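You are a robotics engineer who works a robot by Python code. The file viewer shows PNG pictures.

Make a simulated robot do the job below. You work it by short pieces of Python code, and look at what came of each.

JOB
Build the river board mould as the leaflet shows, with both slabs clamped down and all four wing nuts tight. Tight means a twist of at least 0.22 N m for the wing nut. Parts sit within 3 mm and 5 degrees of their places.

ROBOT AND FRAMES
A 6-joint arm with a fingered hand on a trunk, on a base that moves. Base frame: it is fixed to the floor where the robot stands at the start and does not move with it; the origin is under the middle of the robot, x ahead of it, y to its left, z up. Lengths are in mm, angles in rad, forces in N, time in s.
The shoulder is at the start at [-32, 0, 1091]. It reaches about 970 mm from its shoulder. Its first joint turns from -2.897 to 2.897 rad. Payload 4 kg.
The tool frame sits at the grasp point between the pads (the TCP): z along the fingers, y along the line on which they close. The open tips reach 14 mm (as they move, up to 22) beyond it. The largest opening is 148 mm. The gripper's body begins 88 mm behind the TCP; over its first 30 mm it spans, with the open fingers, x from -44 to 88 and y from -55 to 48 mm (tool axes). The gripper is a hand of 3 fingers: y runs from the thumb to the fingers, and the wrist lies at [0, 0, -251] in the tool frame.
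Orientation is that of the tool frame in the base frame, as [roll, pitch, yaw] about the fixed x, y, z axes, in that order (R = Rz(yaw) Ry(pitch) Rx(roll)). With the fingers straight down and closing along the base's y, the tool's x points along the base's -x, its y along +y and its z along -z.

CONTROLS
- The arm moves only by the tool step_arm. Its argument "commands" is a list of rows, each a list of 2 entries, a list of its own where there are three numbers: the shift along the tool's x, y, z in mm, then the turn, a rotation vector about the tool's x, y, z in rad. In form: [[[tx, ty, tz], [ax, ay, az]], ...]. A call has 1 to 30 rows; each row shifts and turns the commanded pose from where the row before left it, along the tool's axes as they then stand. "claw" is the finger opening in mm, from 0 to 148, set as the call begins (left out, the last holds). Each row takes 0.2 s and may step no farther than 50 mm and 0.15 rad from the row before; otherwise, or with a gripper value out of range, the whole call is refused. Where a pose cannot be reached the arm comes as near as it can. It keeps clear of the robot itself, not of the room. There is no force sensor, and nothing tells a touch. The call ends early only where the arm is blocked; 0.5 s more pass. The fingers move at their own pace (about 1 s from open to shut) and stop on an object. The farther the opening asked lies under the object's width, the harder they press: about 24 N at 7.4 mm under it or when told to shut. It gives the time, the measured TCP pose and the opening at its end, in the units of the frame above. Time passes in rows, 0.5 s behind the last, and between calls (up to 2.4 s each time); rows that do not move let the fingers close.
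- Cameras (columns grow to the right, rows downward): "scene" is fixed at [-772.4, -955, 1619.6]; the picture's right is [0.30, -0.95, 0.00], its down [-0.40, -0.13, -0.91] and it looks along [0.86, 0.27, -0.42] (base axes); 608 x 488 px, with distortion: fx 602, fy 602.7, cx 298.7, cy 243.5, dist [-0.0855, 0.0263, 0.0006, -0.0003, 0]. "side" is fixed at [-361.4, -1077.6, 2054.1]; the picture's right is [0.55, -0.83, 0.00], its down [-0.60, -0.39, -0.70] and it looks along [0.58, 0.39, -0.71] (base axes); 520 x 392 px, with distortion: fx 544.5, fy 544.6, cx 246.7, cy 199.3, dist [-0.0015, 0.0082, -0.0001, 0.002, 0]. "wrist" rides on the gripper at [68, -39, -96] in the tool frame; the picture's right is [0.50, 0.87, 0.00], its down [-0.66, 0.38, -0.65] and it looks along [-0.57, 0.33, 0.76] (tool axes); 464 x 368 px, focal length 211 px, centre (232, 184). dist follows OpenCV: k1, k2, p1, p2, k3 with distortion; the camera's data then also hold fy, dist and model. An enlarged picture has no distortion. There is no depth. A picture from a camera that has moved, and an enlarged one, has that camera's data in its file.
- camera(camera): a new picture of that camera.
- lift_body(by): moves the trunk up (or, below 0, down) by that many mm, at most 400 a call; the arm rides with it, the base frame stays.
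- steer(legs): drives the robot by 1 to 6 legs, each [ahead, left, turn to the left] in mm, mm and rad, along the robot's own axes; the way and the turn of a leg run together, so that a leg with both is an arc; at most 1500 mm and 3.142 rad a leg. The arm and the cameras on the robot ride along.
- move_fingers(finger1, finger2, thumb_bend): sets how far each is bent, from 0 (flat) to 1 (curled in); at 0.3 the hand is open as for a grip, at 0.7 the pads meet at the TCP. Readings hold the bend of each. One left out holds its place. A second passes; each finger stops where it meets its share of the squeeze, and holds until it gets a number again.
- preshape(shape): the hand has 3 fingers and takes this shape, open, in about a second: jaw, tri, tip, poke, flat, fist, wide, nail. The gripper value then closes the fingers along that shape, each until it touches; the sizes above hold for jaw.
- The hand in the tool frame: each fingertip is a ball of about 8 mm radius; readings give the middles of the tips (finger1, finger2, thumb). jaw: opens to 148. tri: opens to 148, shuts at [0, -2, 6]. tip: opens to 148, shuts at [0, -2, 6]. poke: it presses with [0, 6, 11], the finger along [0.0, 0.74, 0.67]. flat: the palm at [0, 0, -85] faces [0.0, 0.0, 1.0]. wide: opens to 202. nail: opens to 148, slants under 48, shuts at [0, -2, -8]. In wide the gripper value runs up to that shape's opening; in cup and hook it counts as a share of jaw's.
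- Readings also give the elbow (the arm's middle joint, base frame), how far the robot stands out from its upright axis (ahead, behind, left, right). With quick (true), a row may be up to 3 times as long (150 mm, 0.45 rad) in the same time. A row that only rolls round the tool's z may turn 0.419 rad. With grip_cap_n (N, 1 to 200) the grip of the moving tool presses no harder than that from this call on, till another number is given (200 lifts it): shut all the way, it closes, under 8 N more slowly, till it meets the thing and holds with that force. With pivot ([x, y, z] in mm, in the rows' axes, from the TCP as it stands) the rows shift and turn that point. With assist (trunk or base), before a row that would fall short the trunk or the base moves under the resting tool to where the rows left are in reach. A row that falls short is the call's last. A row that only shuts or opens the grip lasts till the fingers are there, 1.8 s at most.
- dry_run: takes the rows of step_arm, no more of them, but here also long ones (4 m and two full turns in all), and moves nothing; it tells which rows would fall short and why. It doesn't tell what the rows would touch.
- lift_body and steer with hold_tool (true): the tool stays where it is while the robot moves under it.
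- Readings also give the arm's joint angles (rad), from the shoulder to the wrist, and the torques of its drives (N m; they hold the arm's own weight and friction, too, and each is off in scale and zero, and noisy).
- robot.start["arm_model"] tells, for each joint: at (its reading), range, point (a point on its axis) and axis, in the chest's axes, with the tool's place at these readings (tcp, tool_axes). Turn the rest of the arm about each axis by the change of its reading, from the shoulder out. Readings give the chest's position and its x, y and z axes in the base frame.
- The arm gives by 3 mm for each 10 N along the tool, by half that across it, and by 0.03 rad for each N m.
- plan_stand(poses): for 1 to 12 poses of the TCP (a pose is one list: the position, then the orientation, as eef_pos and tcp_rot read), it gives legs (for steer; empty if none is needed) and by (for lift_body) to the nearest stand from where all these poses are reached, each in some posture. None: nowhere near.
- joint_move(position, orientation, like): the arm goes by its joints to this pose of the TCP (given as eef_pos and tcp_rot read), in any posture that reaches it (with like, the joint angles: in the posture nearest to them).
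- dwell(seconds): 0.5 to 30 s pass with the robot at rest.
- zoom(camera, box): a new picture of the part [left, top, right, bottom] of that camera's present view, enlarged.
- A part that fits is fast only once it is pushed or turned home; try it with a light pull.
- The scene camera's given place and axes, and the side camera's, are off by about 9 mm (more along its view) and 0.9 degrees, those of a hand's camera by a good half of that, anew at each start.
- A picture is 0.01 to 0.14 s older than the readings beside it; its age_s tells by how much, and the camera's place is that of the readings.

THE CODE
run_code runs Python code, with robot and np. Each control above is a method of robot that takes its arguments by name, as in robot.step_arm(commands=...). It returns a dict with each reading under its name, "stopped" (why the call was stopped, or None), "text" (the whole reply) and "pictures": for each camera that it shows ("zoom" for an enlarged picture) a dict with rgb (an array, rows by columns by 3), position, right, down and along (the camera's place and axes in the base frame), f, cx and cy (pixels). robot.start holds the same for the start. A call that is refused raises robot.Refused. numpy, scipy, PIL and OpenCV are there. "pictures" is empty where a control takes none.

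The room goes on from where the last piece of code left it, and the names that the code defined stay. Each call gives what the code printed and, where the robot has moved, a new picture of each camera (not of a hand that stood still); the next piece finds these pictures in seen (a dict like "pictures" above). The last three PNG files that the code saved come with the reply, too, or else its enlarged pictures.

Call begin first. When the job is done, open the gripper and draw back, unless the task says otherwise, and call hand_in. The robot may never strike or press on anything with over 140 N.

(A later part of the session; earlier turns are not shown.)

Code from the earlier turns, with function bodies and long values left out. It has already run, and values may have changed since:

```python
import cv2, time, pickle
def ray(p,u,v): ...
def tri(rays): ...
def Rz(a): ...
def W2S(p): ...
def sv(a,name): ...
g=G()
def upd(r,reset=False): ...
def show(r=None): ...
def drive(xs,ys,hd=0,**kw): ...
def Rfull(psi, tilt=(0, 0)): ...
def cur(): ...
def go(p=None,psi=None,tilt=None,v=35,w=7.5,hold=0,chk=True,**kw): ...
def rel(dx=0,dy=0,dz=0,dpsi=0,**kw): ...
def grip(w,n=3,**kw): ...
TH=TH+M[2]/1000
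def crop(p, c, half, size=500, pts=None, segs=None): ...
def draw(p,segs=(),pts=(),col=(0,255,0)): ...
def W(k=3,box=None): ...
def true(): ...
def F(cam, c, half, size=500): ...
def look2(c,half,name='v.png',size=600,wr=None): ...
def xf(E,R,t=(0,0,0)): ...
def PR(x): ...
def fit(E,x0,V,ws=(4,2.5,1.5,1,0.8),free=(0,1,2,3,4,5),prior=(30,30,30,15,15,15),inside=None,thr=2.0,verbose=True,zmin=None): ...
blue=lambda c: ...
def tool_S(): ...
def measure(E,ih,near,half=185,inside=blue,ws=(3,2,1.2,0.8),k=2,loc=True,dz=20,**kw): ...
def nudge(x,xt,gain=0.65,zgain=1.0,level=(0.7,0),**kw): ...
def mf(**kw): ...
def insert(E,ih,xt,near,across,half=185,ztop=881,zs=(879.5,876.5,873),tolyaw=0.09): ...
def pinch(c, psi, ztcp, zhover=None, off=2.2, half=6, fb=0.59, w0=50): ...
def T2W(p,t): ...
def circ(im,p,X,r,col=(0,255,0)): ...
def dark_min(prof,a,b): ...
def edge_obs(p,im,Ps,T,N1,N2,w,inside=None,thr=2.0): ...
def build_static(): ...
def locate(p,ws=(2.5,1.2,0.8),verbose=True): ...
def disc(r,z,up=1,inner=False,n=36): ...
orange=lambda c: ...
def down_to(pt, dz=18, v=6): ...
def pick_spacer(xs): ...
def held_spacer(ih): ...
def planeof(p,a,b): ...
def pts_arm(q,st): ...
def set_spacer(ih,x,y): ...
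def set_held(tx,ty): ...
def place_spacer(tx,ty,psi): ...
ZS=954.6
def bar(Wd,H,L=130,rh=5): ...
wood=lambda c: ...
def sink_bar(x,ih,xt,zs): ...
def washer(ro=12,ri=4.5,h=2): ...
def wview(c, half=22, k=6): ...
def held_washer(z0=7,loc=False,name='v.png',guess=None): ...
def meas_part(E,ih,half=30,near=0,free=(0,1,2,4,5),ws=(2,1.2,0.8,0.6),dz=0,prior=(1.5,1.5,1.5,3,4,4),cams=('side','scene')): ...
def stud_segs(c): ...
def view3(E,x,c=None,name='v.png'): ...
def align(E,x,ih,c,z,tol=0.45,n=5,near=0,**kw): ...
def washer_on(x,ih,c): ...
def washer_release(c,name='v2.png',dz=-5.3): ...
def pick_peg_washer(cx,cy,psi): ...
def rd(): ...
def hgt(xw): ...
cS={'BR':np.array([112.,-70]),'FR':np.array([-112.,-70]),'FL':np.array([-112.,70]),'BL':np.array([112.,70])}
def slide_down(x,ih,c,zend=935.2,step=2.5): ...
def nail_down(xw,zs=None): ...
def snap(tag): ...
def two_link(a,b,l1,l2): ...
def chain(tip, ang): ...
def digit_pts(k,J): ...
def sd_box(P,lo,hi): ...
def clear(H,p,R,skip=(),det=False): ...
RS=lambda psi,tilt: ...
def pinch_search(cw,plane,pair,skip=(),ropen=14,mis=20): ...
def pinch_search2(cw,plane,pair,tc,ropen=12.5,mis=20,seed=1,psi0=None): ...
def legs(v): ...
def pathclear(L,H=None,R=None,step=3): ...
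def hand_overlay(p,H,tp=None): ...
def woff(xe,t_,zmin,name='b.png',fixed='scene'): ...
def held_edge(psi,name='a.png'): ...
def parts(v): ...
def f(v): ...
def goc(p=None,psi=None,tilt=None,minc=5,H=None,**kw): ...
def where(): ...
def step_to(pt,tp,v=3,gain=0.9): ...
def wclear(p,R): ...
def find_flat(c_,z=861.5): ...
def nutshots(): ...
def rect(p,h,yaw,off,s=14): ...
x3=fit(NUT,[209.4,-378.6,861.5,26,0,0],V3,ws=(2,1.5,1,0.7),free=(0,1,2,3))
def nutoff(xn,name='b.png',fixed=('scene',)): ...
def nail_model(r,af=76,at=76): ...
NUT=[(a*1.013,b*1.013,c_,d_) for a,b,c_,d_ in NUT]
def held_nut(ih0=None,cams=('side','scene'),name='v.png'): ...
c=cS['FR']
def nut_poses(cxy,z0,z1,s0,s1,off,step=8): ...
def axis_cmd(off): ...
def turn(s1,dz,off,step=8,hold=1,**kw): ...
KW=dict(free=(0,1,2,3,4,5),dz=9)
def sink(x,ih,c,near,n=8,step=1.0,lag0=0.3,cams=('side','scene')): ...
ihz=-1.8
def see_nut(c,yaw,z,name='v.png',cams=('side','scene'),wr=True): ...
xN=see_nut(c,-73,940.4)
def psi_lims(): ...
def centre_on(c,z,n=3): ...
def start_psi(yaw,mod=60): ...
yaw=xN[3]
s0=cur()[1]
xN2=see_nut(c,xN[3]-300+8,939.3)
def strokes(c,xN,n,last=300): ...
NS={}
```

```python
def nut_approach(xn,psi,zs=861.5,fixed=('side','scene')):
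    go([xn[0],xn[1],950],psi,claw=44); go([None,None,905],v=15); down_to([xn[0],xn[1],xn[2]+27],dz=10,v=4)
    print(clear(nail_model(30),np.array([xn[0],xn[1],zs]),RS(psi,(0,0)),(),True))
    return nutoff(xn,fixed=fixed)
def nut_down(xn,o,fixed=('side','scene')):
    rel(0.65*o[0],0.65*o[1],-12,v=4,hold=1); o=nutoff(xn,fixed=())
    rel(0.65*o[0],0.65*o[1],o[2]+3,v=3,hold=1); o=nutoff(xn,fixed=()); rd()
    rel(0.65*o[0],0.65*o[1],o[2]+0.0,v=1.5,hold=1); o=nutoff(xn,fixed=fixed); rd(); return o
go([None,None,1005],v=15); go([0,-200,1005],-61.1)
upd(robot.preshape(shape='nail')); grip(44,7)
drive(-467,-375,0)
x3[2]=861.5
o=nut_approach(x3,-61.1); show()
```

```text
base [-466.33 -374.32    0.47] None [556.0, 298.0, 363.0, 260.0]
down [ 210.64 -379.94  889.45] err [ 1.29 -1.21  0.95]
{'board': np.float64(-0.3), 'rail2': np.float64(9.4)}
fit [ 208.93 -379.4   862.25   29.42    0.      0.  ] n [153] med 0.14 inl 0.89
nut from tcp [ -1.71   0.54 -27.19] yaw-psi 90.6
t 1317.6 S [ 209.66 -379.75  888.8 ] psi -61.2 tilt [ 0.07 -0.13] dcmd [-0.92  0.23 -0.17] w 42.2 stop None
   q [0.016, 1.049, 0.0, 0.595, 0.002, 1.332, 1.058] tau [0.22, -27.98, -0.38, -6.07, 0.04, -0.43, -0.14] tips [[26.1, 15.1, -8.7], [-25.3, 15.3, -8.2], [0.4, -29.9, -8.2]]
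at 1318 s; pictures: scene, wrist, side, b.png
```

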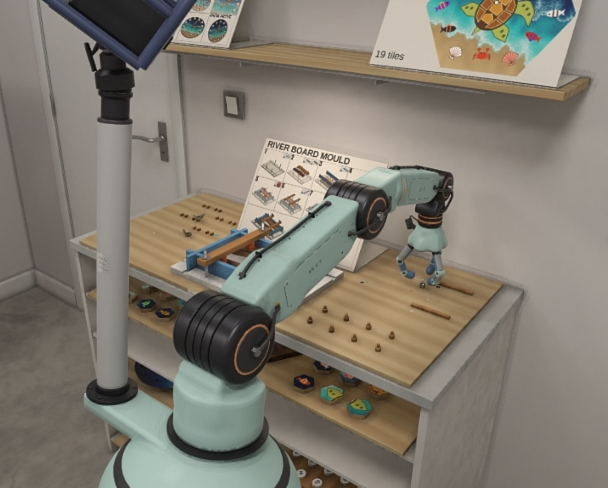

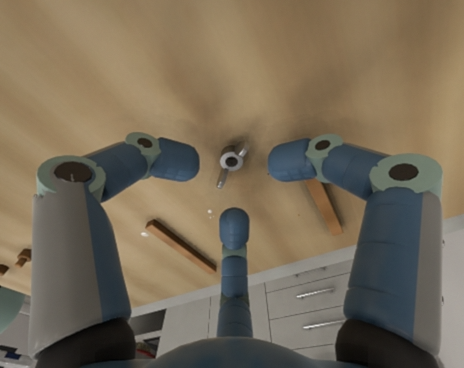

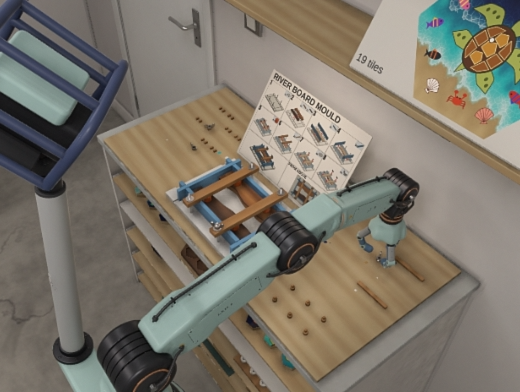

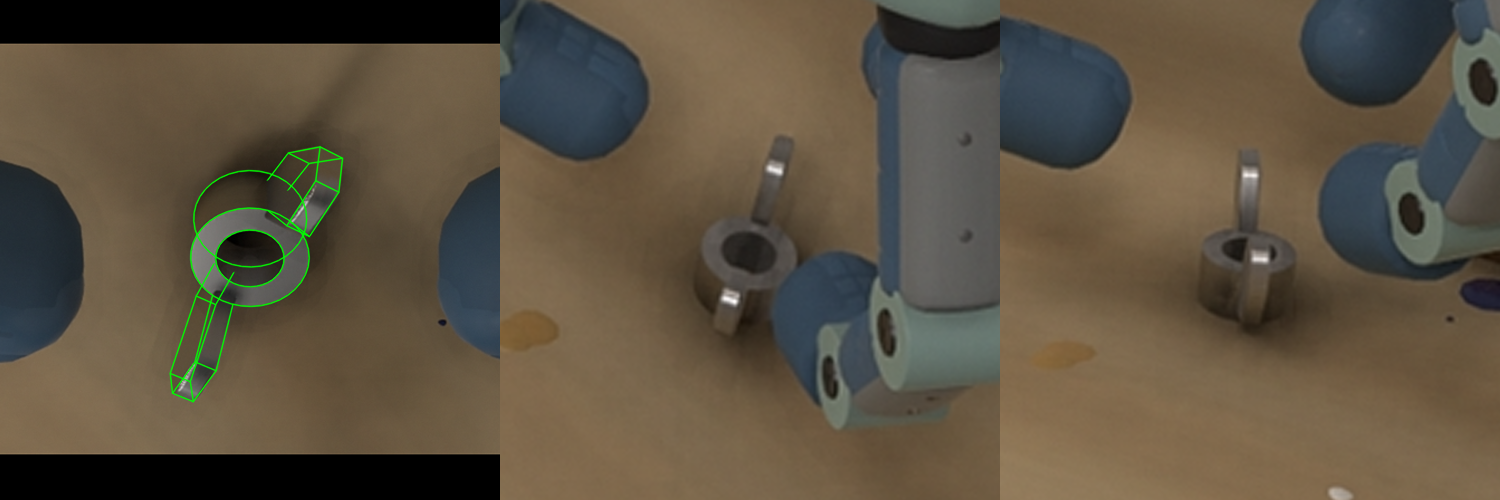

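```python
o=nut_down(x3,o)
if o[2]<-0.2: rel(dz=o[2]-0.3,hold=1); rd()
grip(0,8,grip_cap_n=6); rd()
rel(dz=24,v=8,hold=2); rd()
xn,ih=held_nut()
```

```text
fit [ 208.68 -379.22  861.11   29.47    0.      0.  ] n [152] med 0.17 inl 0.88
nut from tcp [ -1.07  -0.12 -14.07] yaw-psi 90.6
fit [ 208.36 -379.2   861.85   29.48    0.      0.  ] n [151] med 0.15 inl 0.87
nut from tcp [-0.54  1.35 -2.7 ] yaw-psi 90.7
z cmd 865.9 meas 864.0 tau [-27.3, -6.55, -0.25] tips [[26.1, 15.1, -8.7], [-25.3, 15.3, -8.2], [0.4, -29.9, -8.2]] w 42.2
fit [ 208.44 -378.14  861.14   29.6     0.      0.  ] n [150] med 0.23 inl 0.88
nut from tcp [ 0.28  0.55 -0.46] yaw-psi 90.8
z cmd 863.2 meas 861.5 tau [-26.91, -6.3, -0.36] tips [[26.1, 15.1, -8.7], [-25.3, 15.3, -8.2], [0.4, -29.9, -8.2]] w 42.2
z cmd 862.4 meas 862.3 tau [-25.92, -5.08, -0.21] tips [[26.1, 15.1, -8.7], [-25.3, 15.3, -8.2], [0.4, -29.9, -8.2]] w 42.4
z cmd 862.4 meas 862.0 tau [-27.08, -6.33, -0.38] tips [[10.2, 5.5, -8.2], [-10.6, 6.4, -8.8], [0.3, -14.6, -8.0]] w 12.1
z cmd 886.4 meas 885.6 tau [-27.24, -6.59, -0.33] tips [[9.6, 5.3, -9.5], [-10.6, 6.4, -8.8], [0.3, -14.6, -8.0]] w 12.0
fit [ 206.59 -378.31  885.9    29.28   -0.8     1.16] n [137, 115, 144] med 0.45 inl 0.83
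in hand [-1.12 -1.41 -0.35] axis [ 0.02 -0.01 -1.  ]
at 1325 s; pictures: scene, wrist, side, b.png, v.png
```

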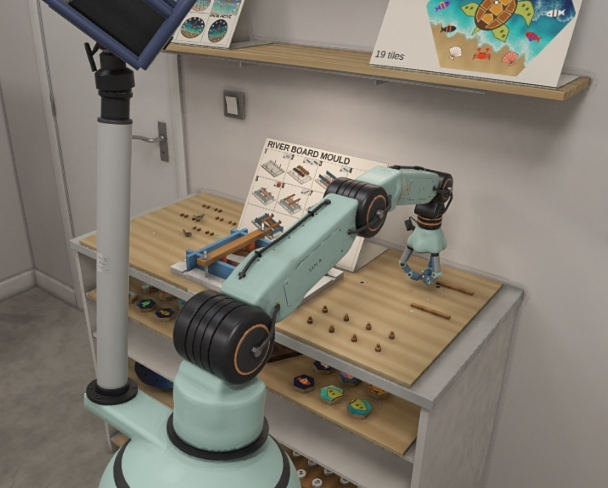

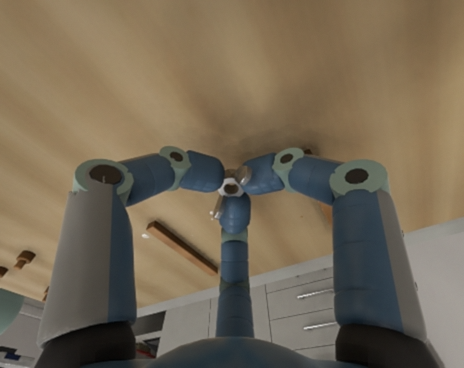

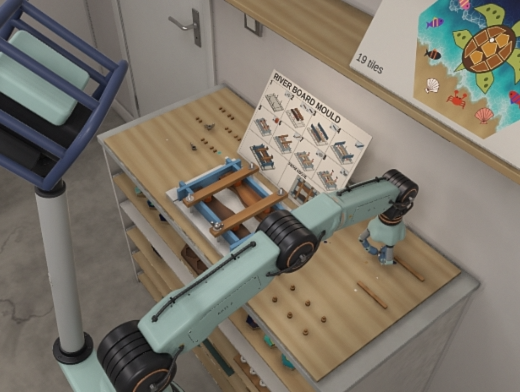

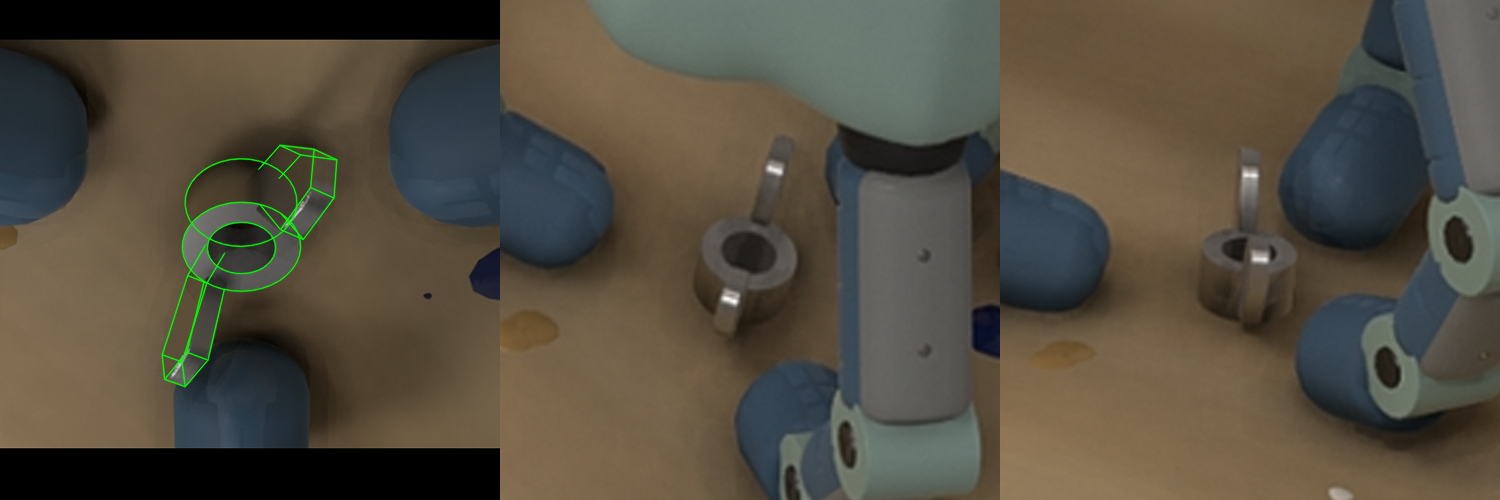

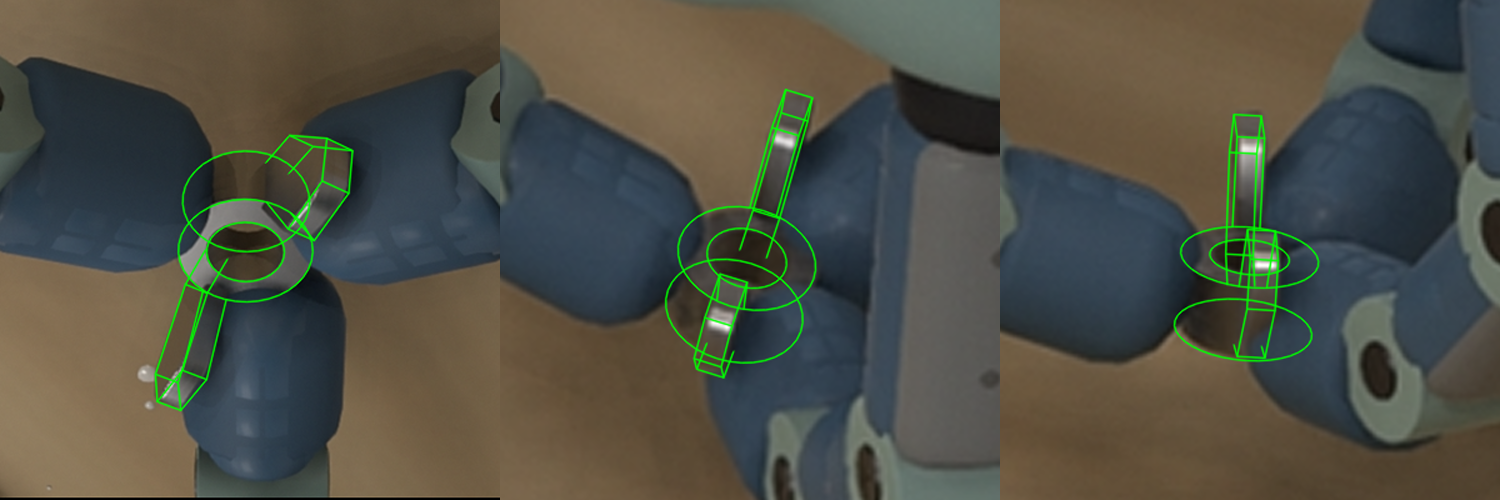

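```python
rel(dx=-30,v=10); rel(dz=-12,v=6); upd(robot.dwell(seconds=6)); rd()
xn,ih=held_nut(ih)
```

```text
z cmd 874.4 meas 873.2 tau [-26.46, -6.21, -0.35] tips [[11.5, 6.1, -8.0], [-10.6, 6.4, -8.8], [0.3, -14.6, -8.0]] w 11.9
fit [ 177.17 -377.5   873.31   29.44   -0.57    1.1 ] n [134, 109, 122] med 0.44 inl 0.83
in hand [-1.33 -1.49 -0.07] axis [ 0.02 -0.01 -1.  ]
at 1333 s; pictures: scene, wrist, side, v.png
```

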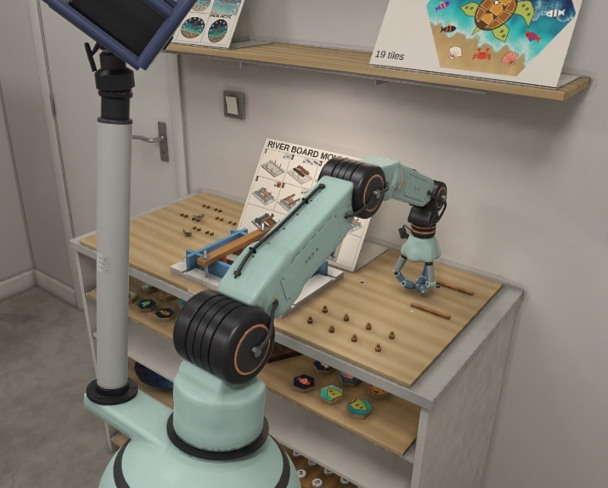

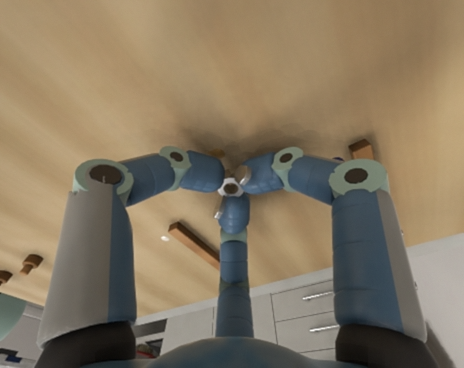

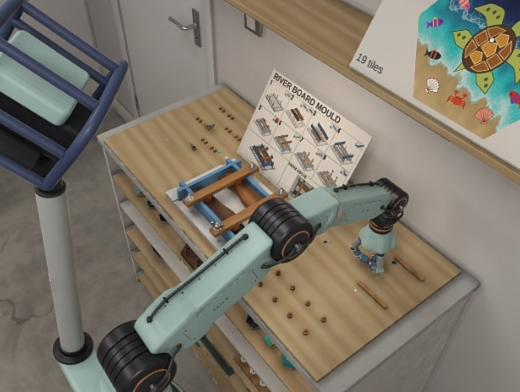

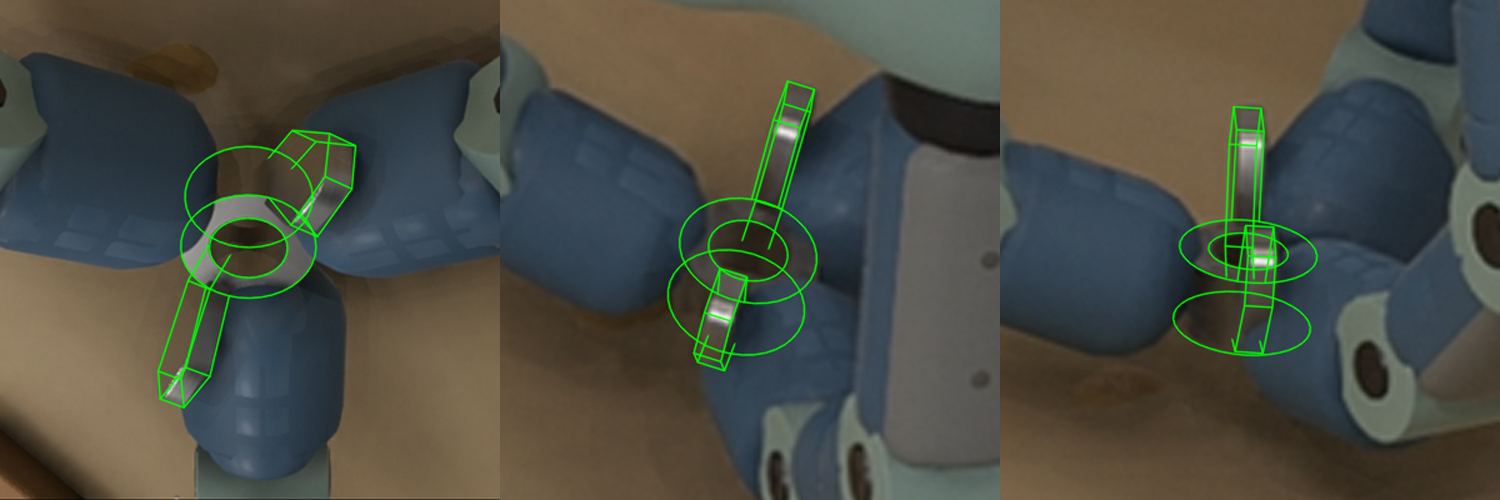

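```python
go([None,None,940],v=15); go([60,-390,1005],-11,v=20)
drive(-480,-72,0)
def nut_on(c,ih,z_safe=941.8):
    global ihz
    o=Rz(TH).T@Rfull(-11)@np.r_[ih[0][:2],0]
    go([c[0]-o[0],c[1]-o[1],1005],-11,v=22); go([None,None,980],v=15); down_to([c[0]-o[0],c[1]-o[1],ZS+6],dz=10,v=4)
    x,ih=meas_part(NUT,ih,near=80,**KW); print('ih',ih[0],x[4:])
    x,ih=align(NUT,x,ih,c,ZS+1.5,near=80,tol=0.4,**KW); ihz=ih[0][2]; lag0=cur()[0][2]-g.tp[0][2]
    x,ih=sink(x,ih,c,80,n=3,step=1.5,lag0=lag0-0.3)
    return x,ih,lag0
c=cS['BR']
x,ih,lag0=nut_on(c,ih)
```

```text
base [-477.92  -61.9     0.64] None [576.0, 297.0, 363.0, 260.0]
down [113.7  -69.13 960.4 ] err [-0.02 -0.16 -0.2 ]
fit [112.76 -69.9  960.24  79.33  -2.54   0.18] n [102, 86, 93] med 0.65 inl 0.67
ih [-0.77 -1.18 -0.52] [-2.54  0.18]
fit [112.2  -69.06 957.95  78.77  -4.42  -0.81] n [107, 91, 91] med 0.70 inl 0.68
fit [111.06 -70.44 958.09  78.54  -4.81   2.66] n [119, 104, 98] med 0.70 inl 0.67
fit [110.98 -71.35 958.26  77.39  -5.96   4.66] n [116, 89, 92] med 0.65 inl 0.65
fit [110.54 -71.19 958.36  77.37  -5.15   5.69] n [116, 95, 93] med 0.69 inl 0.61
fit [110.11 -70.92 957.73  77.9   -5.04   6.02] n [108, 85, 91] med 0.76 inl 0.63
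fit [109.04 -68.87 957.17  79.19  -2.89   4.82] n [114, 94, 101] med 0.67 inl 0.64
   nut below top -2.6 ih [-2.5  -3.87 -3.35] lag -5.4 tau [-17.01, -4.9, -2.39] -0.14 w 13.9
fit [109.63 -69.17 954.97  81.17  -2.57   7.57] n [115, 87, 96] med 0.78 inl 0.62
   nut below top -0.4 ih [-3.57 -4.02 -3.44] lag -4.6 tau [-17.01, -5.65, -2.69] -0.15 w 14.0
fit [110.5  -70.49 951.84  81.04  -2.03   7.45] n [109, 70, 65] med 0.52 inl 0.74
   nut below top 2.8 ih [-3.89 -4.45 -3.62] lag -2.8 tau [-19.9, -6.45, -2.48] -0.2 w 12.9
at 1349 s; pictures: scene, wrist, side, v.png
```

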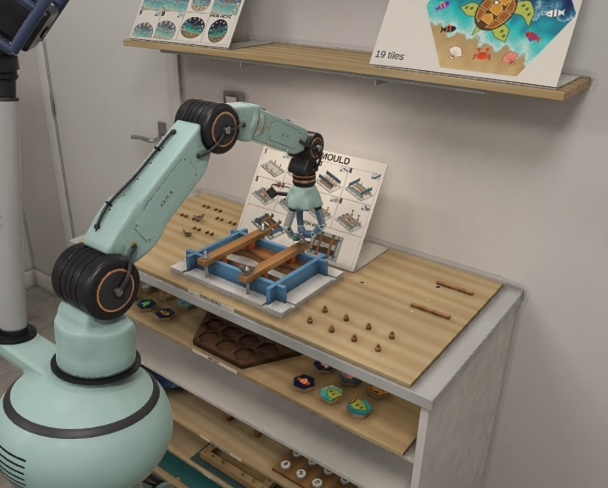

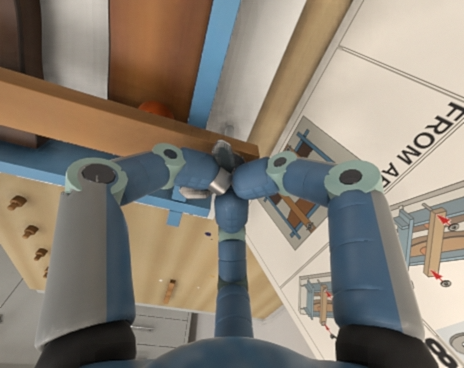

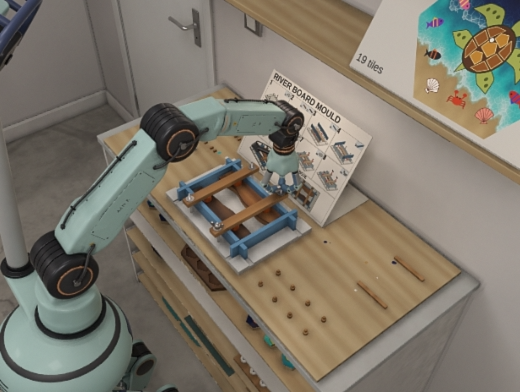

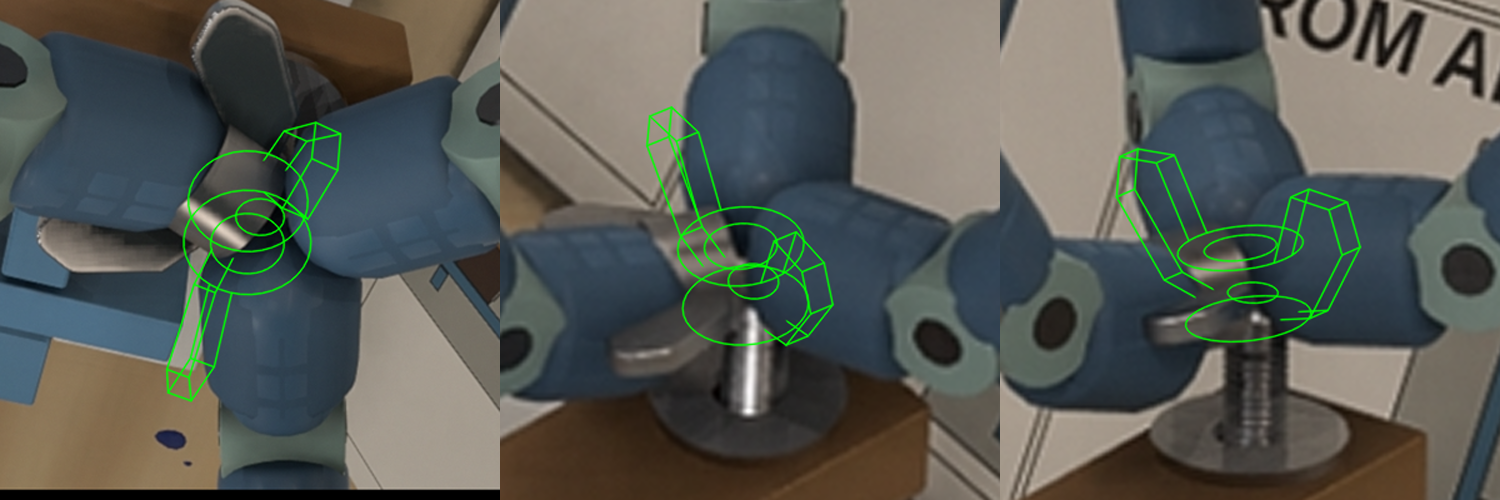

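```python
show(); p,s_,t_=true(); pc=cur()[0]; print(p,pc,t_)
go([p[0]+0.8,p[1],p[2]-0.3],v=1.0,hold=1); show()
rel(dz=4,v=1.0,hold=1); show()
look2(true()[0]+[0,0,6],32,'b.png',size=500,wr=[175,130,289,230])
```

```text
t 1348.5 S [115.23 -68.07 949.  ] psi -11.0 tilt [-0.27 -0.01] dcmd [-4.6  -0.22  3.61] w 12.9 stop None
   q [0.012, 0.668, 0.0, 1.18, 0.003, 1.136, 0.188] tau [1.74, -19.9, -0.35, -6.45, -0.45, -2.48, -0.2] tips [[8.5, 4.1, -10.4], [-8.2, 2.9, -11.5], [0.4, -17.8, -7.1]]
[115.87 -67.97 948.83] [119.83 -67.85 945.39] [-0.28 -0.  ]
t 1352.9 S [115.95 -68.02 948.2 ] psi -10.9 tilt [-0.27 -0.01] dcmd [-0.72 -0.05 -0.33] w 12.1 stop None
   q [0.012, 0.661, 0.0, 1.19, 0.003, 1.131, 0.185] tau [1.6, -22.2, -0.39, -6.86, -0.51, -1.75, -0.16] tips [[7.1, 4.2, -11.2], [-7.2, 3.4, -12.1], [0.4, -17.8, -7.1]]
t 1354.2 S [114.33 -67.33 950.1 ] psi -10.9 tilt [-0.27 -0.01] dcmd [-2.34  0.64 -2.43] w 11.0 stop None
   q [0.012, 0.658, 0.0, 1.192, 0.003, 1.134, 0.185] tau [1.19, -25.13, -0.34, -8.08, -0.37, -1.37, -0.16] tips [[7.1, 3.3, -9.4], [-6.5, 3.6, -10.9], [-0.7, -17.8, -7.5]]
at 1354 s; pictures: scene, wrist, side, b.png
```

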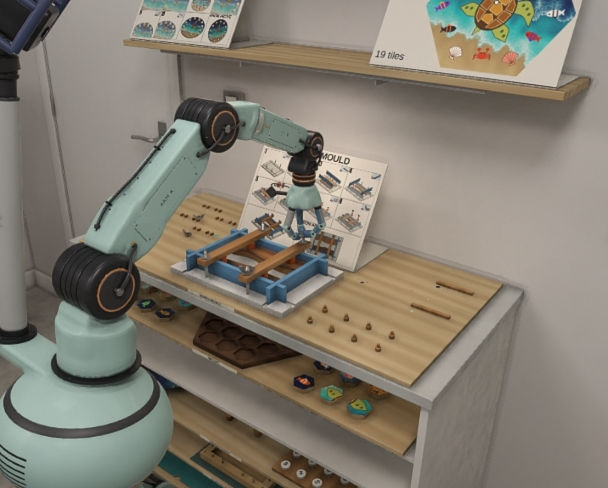

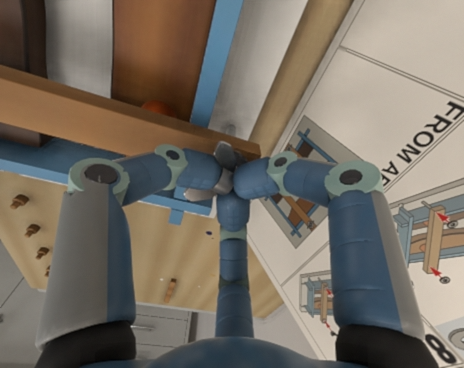

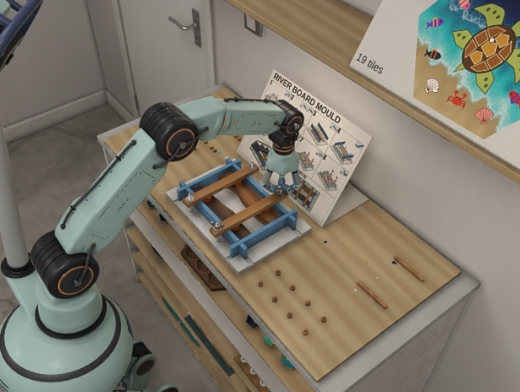

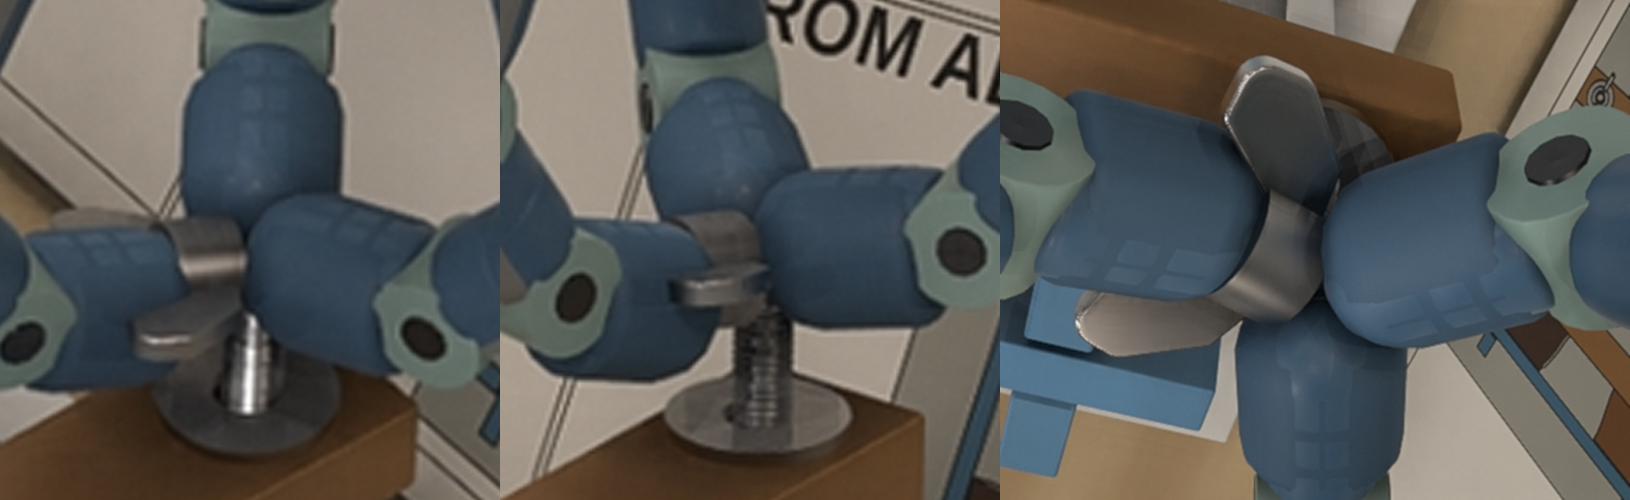

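```python
def fit_gen(E,R0,p0,V,ws=(3,2,1.2,0.8),prior=(3,3,3,12,12,12),**kw):
    # fit a part of any orientation: R0,p0 in the shelf frame
    x=fit(xf(E,R0),[*p0,0,0,0],V,ws=ws,prior=prior,**kw); return PR(x)@R0,x[:3]
def seg_gen(E,R,p): return [(R@a+p,R@b+p) for a,b,_,_ in E]
def held_gen(Rt_,pt_,name='v.png',cams=('side','scene'),extra=()):
    pS,R=tool_S(); cc=pS+R@(pt_+Rt_@np.array([0,0,8.])); w=wview(cc,28); tp=(W2S(w['tp']),Rz(TH).T@w['tR']); V=[w]+[F(k,cc,28,450) for k in cams]
    Rn,pn=fit_gen(NUT,tp[1]@Rt_,tp[0]+tp[1]@pt_,V)
    sv(np.hstack([draw(p,seg_gen(NUT,Rn,pn)+list(extra)) for p in [crop(w,cc,28,450)]+V[1:]]),name)
    Rt2,pt2=tp[1].T@Rn,tp[1].T@(pn-tp[0]); print('nut origin',pn,'axis',Rn[:,2],'wing',Rn[:,0],'| in tool',pt2,Rt2[:,2],Rt2[:,0]); return Rt2,pt2,Rn,pn
Rt0=np.array([[1,0,0],[0,0,-1.],[0,1,0]])
Rt_,pt_,Rn,pn=held_gen(Rt0,np.array([0,-2.5,-9.]),extra=stud_segs(c))
```

```text
fit [112.74 -64.64 962.43   0.58  -7.61 -15.27] n [96, 124, 101] med 0.75 inl 0.63
nut origin [112.74 -64.64 962.43] axis [-0.95  0.16 -0.28] wing [ 0.19  0.98 -0.08] | in tool [  1.45  -2.01 -11.02] [-0.02 -0.96  0.28] [1.   0.   0.08]
at 1354 s; pictures: v.png
```

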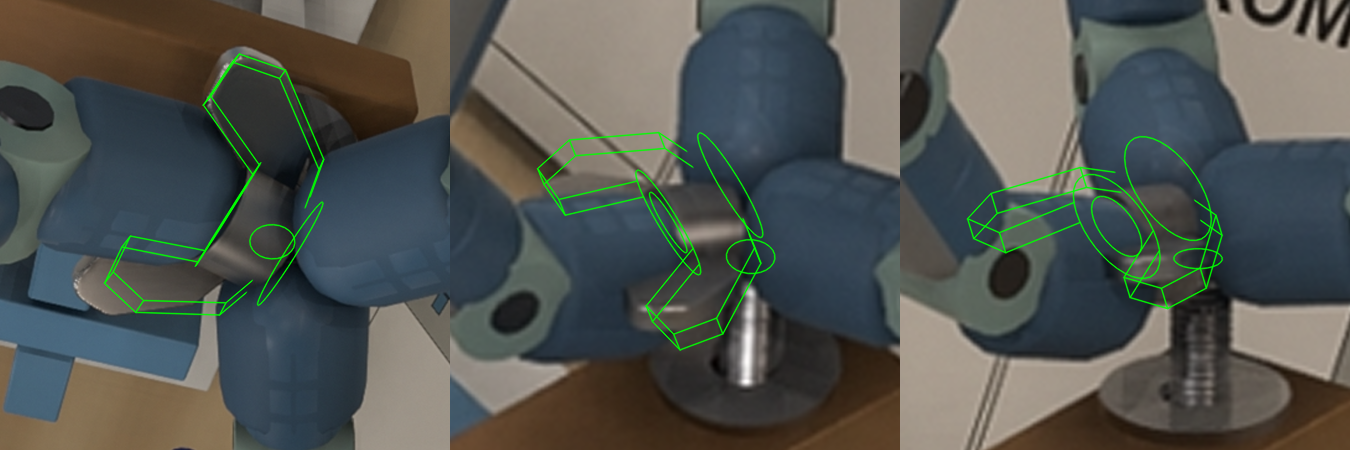

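```python
pS,R=tool_S(); cc=pS+R@(np.array([0,-2.5,-9.])+Rt0@np.array([0,0,8.])); w=wview(cc,28); P=[crop(w,cc,28,450)]+[F(k,cc,28,450) for k in('side','scene')]
sv(np.hstack([cv2.resize(np.clip(p['rgb']*1.4,0,255).astype(np.uint8),(675,675),interpolation=cv2.INTER_CUBIC) for p in P]),'a.png')
A,e=tri([ray(P[0],235,50),ray(P[1],100,183)]); print(W2S(A),e)
B,e=tri([ray(P[0],80,280),ray(P[1],195,318),ray(P[2],243,280)]); print(W2S(B),e)
```

```text
[ 99.67 -44.28 954.46] [0.7155488374211991, 0.7155488374212616]
[ 89.04 -77.68 962.59] [0.3250395189754722, 0.8116283775171326, 0.8720773792979104]
at 1354 s; pictures: none, as the robot has not moved
```

```python
ex=np.array([0.3,0.93,-0.22]); ex/=np.linalg.norm(ex); ez=np.array([-0.95,0.3,0]); ez-=ex*(ez@ex); ez/=np.linalg.norm(ez); R0=np.c_[ex,np.cross(ez,ex),ez]
pS,R=tool_S()
Rt_,pt_,Rn,pn=held_gen(R.T@R0,R.T@(np.array([110,-66,958.5])-pS),extra=stud_segs(c)); print(true())
```

```text
fit [110.55 -66.65 957.18  -1.56   1.87   6.32] n [123, 119, 112] med 0.62 inl 0.66
nut origin [110.55 -66.65 957.18] axis [-0.94  0.33  0.11] wing [ 0.3   0.93 -0.22] | in tool [-0.94 -3.76 -5.75] [ 0.15 -0.98 -0.11] [0.97 0.12 0.22]
(array([114.39, -66.44, 951.41]), np.float64(-10.954590890822601), array([-0.27,  0.02]))
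at 1354 s; pictures: v.png
```

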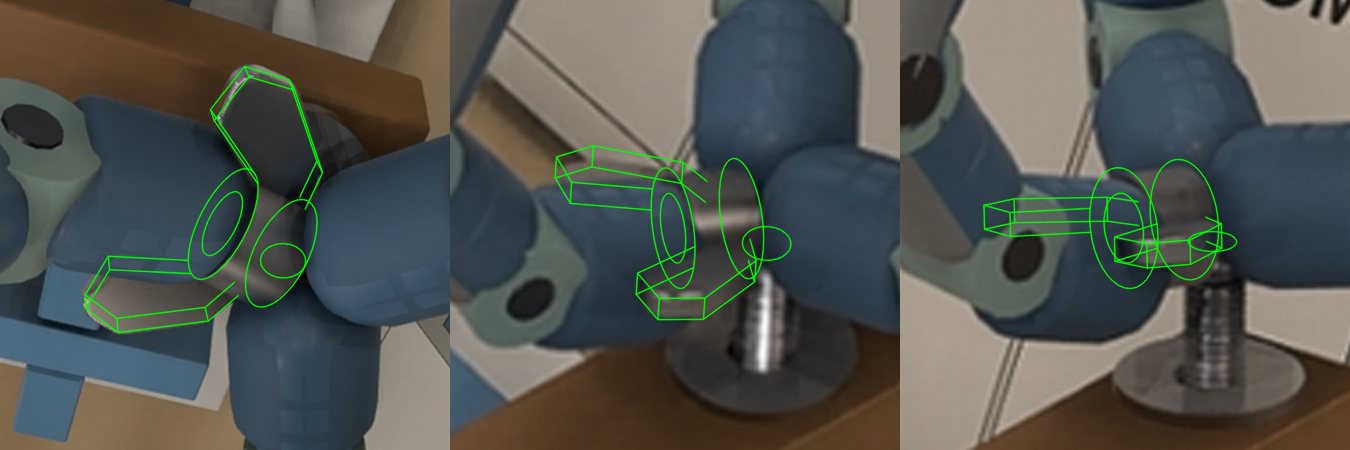

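```python
p=true()[0]; go([p[0]+0.3,p[1]+0.2,p[2]+0.8],v=0.6,hold=2); show()
for k in range(4):
    rel(-0.8,0.25,0.7,v=0.4,hold=2); s=g.st; print(true()[0],cur()[0],s['joint torques'],s['fingertips'],s['width'])
Rt_,pt_,Rn,pn=held_gen(Rt_,pt_,extra=stud_segs(c))
```

```text
t 1355.8 S [113.13 -66.06 951.  ] psi -10.9 tilt [-0.15  0.03] dcmd [-1.56  0.19 -1.21] w 9.4 stop None
   q [0.01, 0.651, 0.0, 1.203, 0.003, 1.129, 0.187] tau [0.55, -24.67, -0.35, -7.07, -0.16, -0.95, -0.14] tips [[6.7, 5.1, -10.9], [-6.5, 3.6, -10.9], [0.2, -16.6, -7.8]]
[113.31 -66.35 951.79] [113.89 -65.99 952.91] [0.23, -23.89, -0.42, -6.82, -0.01, -0.68, -0.14] [[6.7, 5.1, -10.9], [-6.7, 4.7, -10.1], [0.3, -15.0, -7.0]] 9.0
[112.5  -65.07 952.58] [113.09 -65.74 953.61] [0.14, -23.38, -0.36, -6.36, 0.04, -0.26, -0.13] [[6.7, 5.1, -10.9], [-6.7, 4.7, -10.1], [-0.5, -15.5, -7.9]] 8.9
[110.11 -65.5  953.68] [112.29 -65.49 954.31] [0.16, -23.31, -0.32, -6.28, 0.01, -0.27, -0.13] [[6.7, 4.8, -11.5], [-6.7, 4.7, -10.1], [-0.5, -15.5, -7.9]] 9.3
[110.66 -65.05 954.88] [111.49 -65.24 955.01] [0.06, -23.63, -0.26, -6.11, 0.01, -0.3, -0.13] [[6.7, 4.8, -11.5], [-6.7, 4.7, -10.1], [-0.5, -15.5, -7.9]] 9.4
fit [108.14 -65.6  962.08  -0.11  -1.98  -4.3 ] n [121, 116, 103] med 0.81 inl 0.59
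nut origin [108.14 -65.6  962.08] axis [-0.94  0.33  0.03] wing [ 0.32  0.92 -0.23] | in tool [-1.02 -2.38 -7.19] [ 0.15 -0.99 -0.03] [0.96 0.14 0.23]
at 1360 s; pictures: scene, wrist, side, v.png
```

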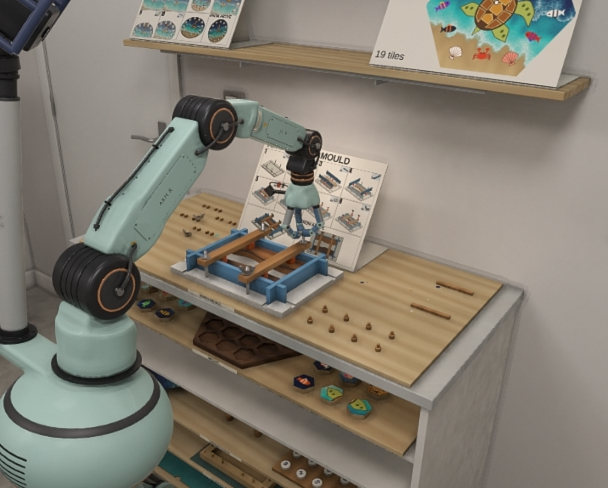

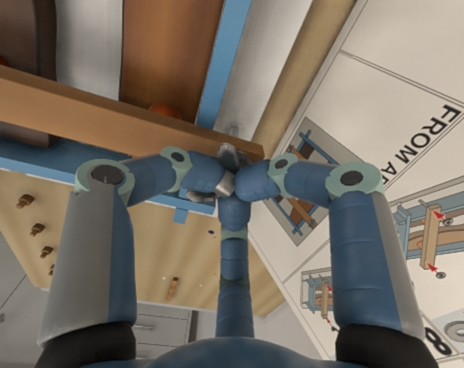

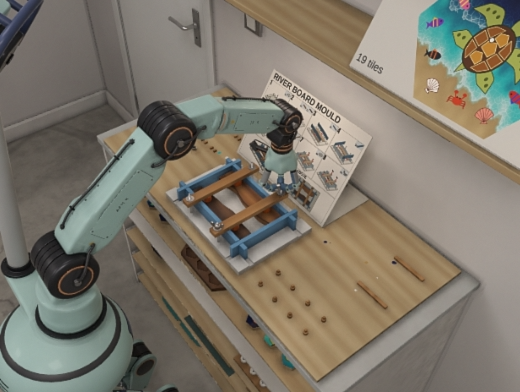

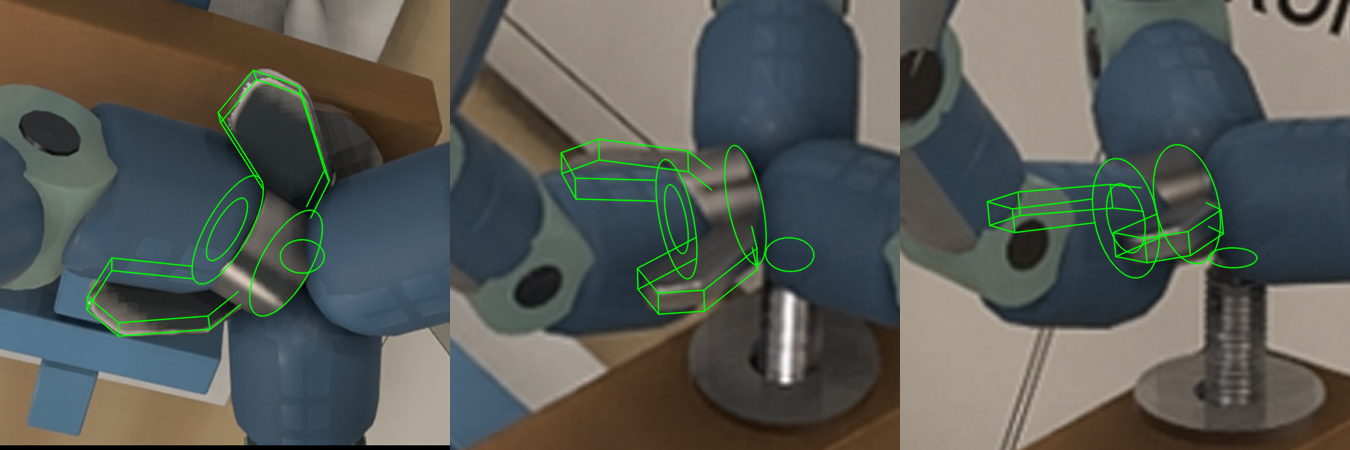

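```python
rel(dz=6,v=2); go([None,None,975],v=6)
go([75,-200,975],v=10,hold=0); go([70,-300,975],v=12); go([None,None,880],v=10,hold=2); rd()
Rt_,pt_,Rn,pn=held_gen(Rt_,pt_)
sv(np.hstack([F(k,[112,-70,940],30,450)['rgb'] for k in('side','scene')]),'b.png')
```

```text
z cmd 880.0 meas 879.9 tau [-24.94, -5.46, -0.39] tips [[6.7, 4.8, -11.5], [-6.7, 4.7, -10.1], [-0.5, -15.5, -7.9]] w 9.1
fit [  67.04 -301.39  887.13    0.67   -0.25   -0.81] n [113, 105, 102] med 0.66 inl 0.64
nut origin [  67.04 -301.39  887.13] axis [-0.95  0.32  0.02] wing [ 0.31  0.92 -0.23] | in tool [-1.06 -2.31 -7.48] [ 0.14 -0.99 -0.01] [0.96 0.13 0.23]
at 1370 s; pictures: scene, wrist, side, v.png, b.png
```

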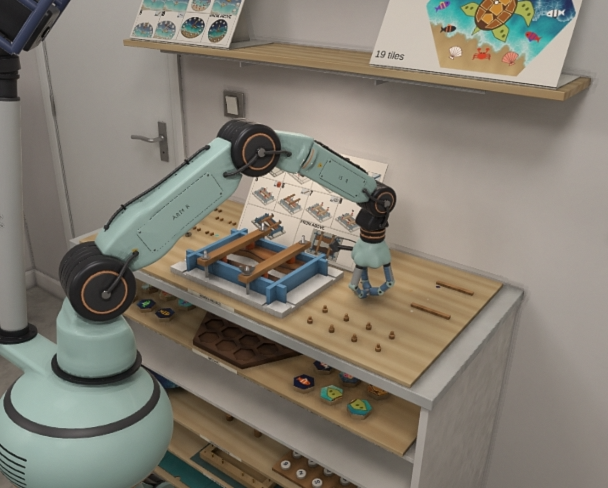

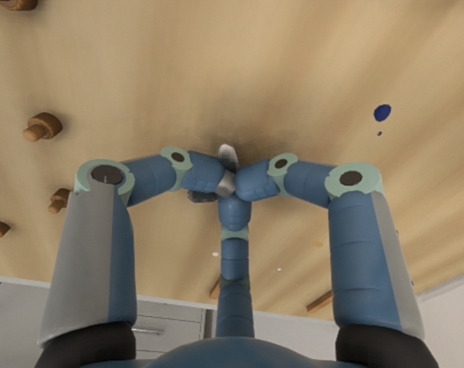

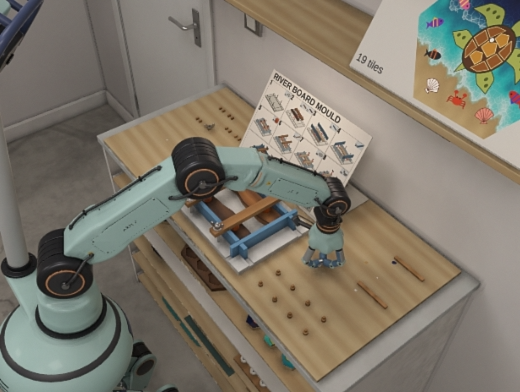

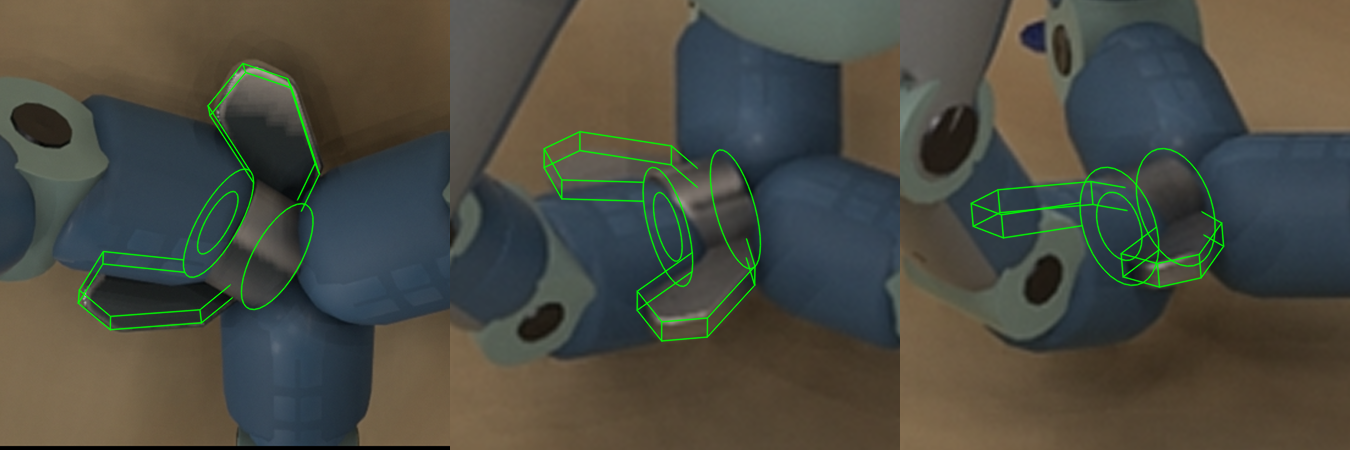

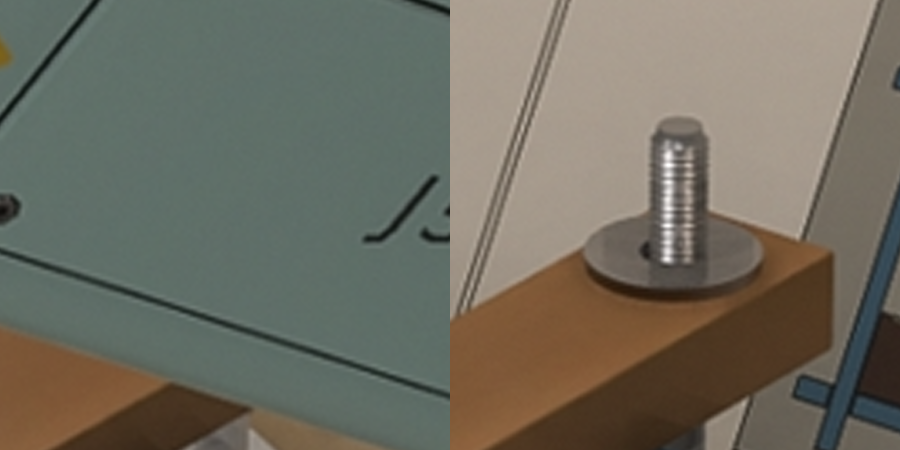

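```python
rel(dz=-15,v=4,hold=1); p=true()[0]; print(p); rel(dz=862.1-p[2],v=1.5,hold=1); rd()
grip(18,4); grip(30,4); grip(46,4); rel(dz=35,v=7,hold=1)
def lying(Rn,pn,name='v.png',wr=True):
    cc=pn+Rn[:,2]*8; V=([wview(cc,28)] if wr else [])+[F(k,cc,28,450) for k in('side','scene')]
    R_,p_=fit_gen(NUT,Rn,pn,V,ws=(4,3,2,1.2,0.8))
    if wr: V[0]=crop(V[0],cc,28,450)
    sv(np.vstack([np.hstack([p['rgb'] for p in V]),np.hstack([draw(p,seg_gen(NUT,R_,p_)) for p in V])]),name); print('origin',p_,'axis',R_[:,2],'wing',R_[:,0]); return R_,p_
Rn,pn=lying(Rn,np.r_[pn[:2],869.1])
```

```text
[  70.15 -299.24  864.31]
z cmd 862.8 meas 862.8 tau [-24.6, -5.76, -0.32] tips [[6.7, 4.8, -11.5], [-6.7, 4.7, -10.1], [-0.5, -15.5, -7.9]] w 9.1
fit [  66.14 -300.92  869.03    0.39   -4.06    0.17] n [148, 133, 147] med 0.33 inl 0.82
origin [  66.14 -300.92  869.03] axis [-0.95  0.32 -0.  ] wing [ 0.3   0.91 -0.29]
at 1377 s; pictures: scene, wrist, side, v.png
```

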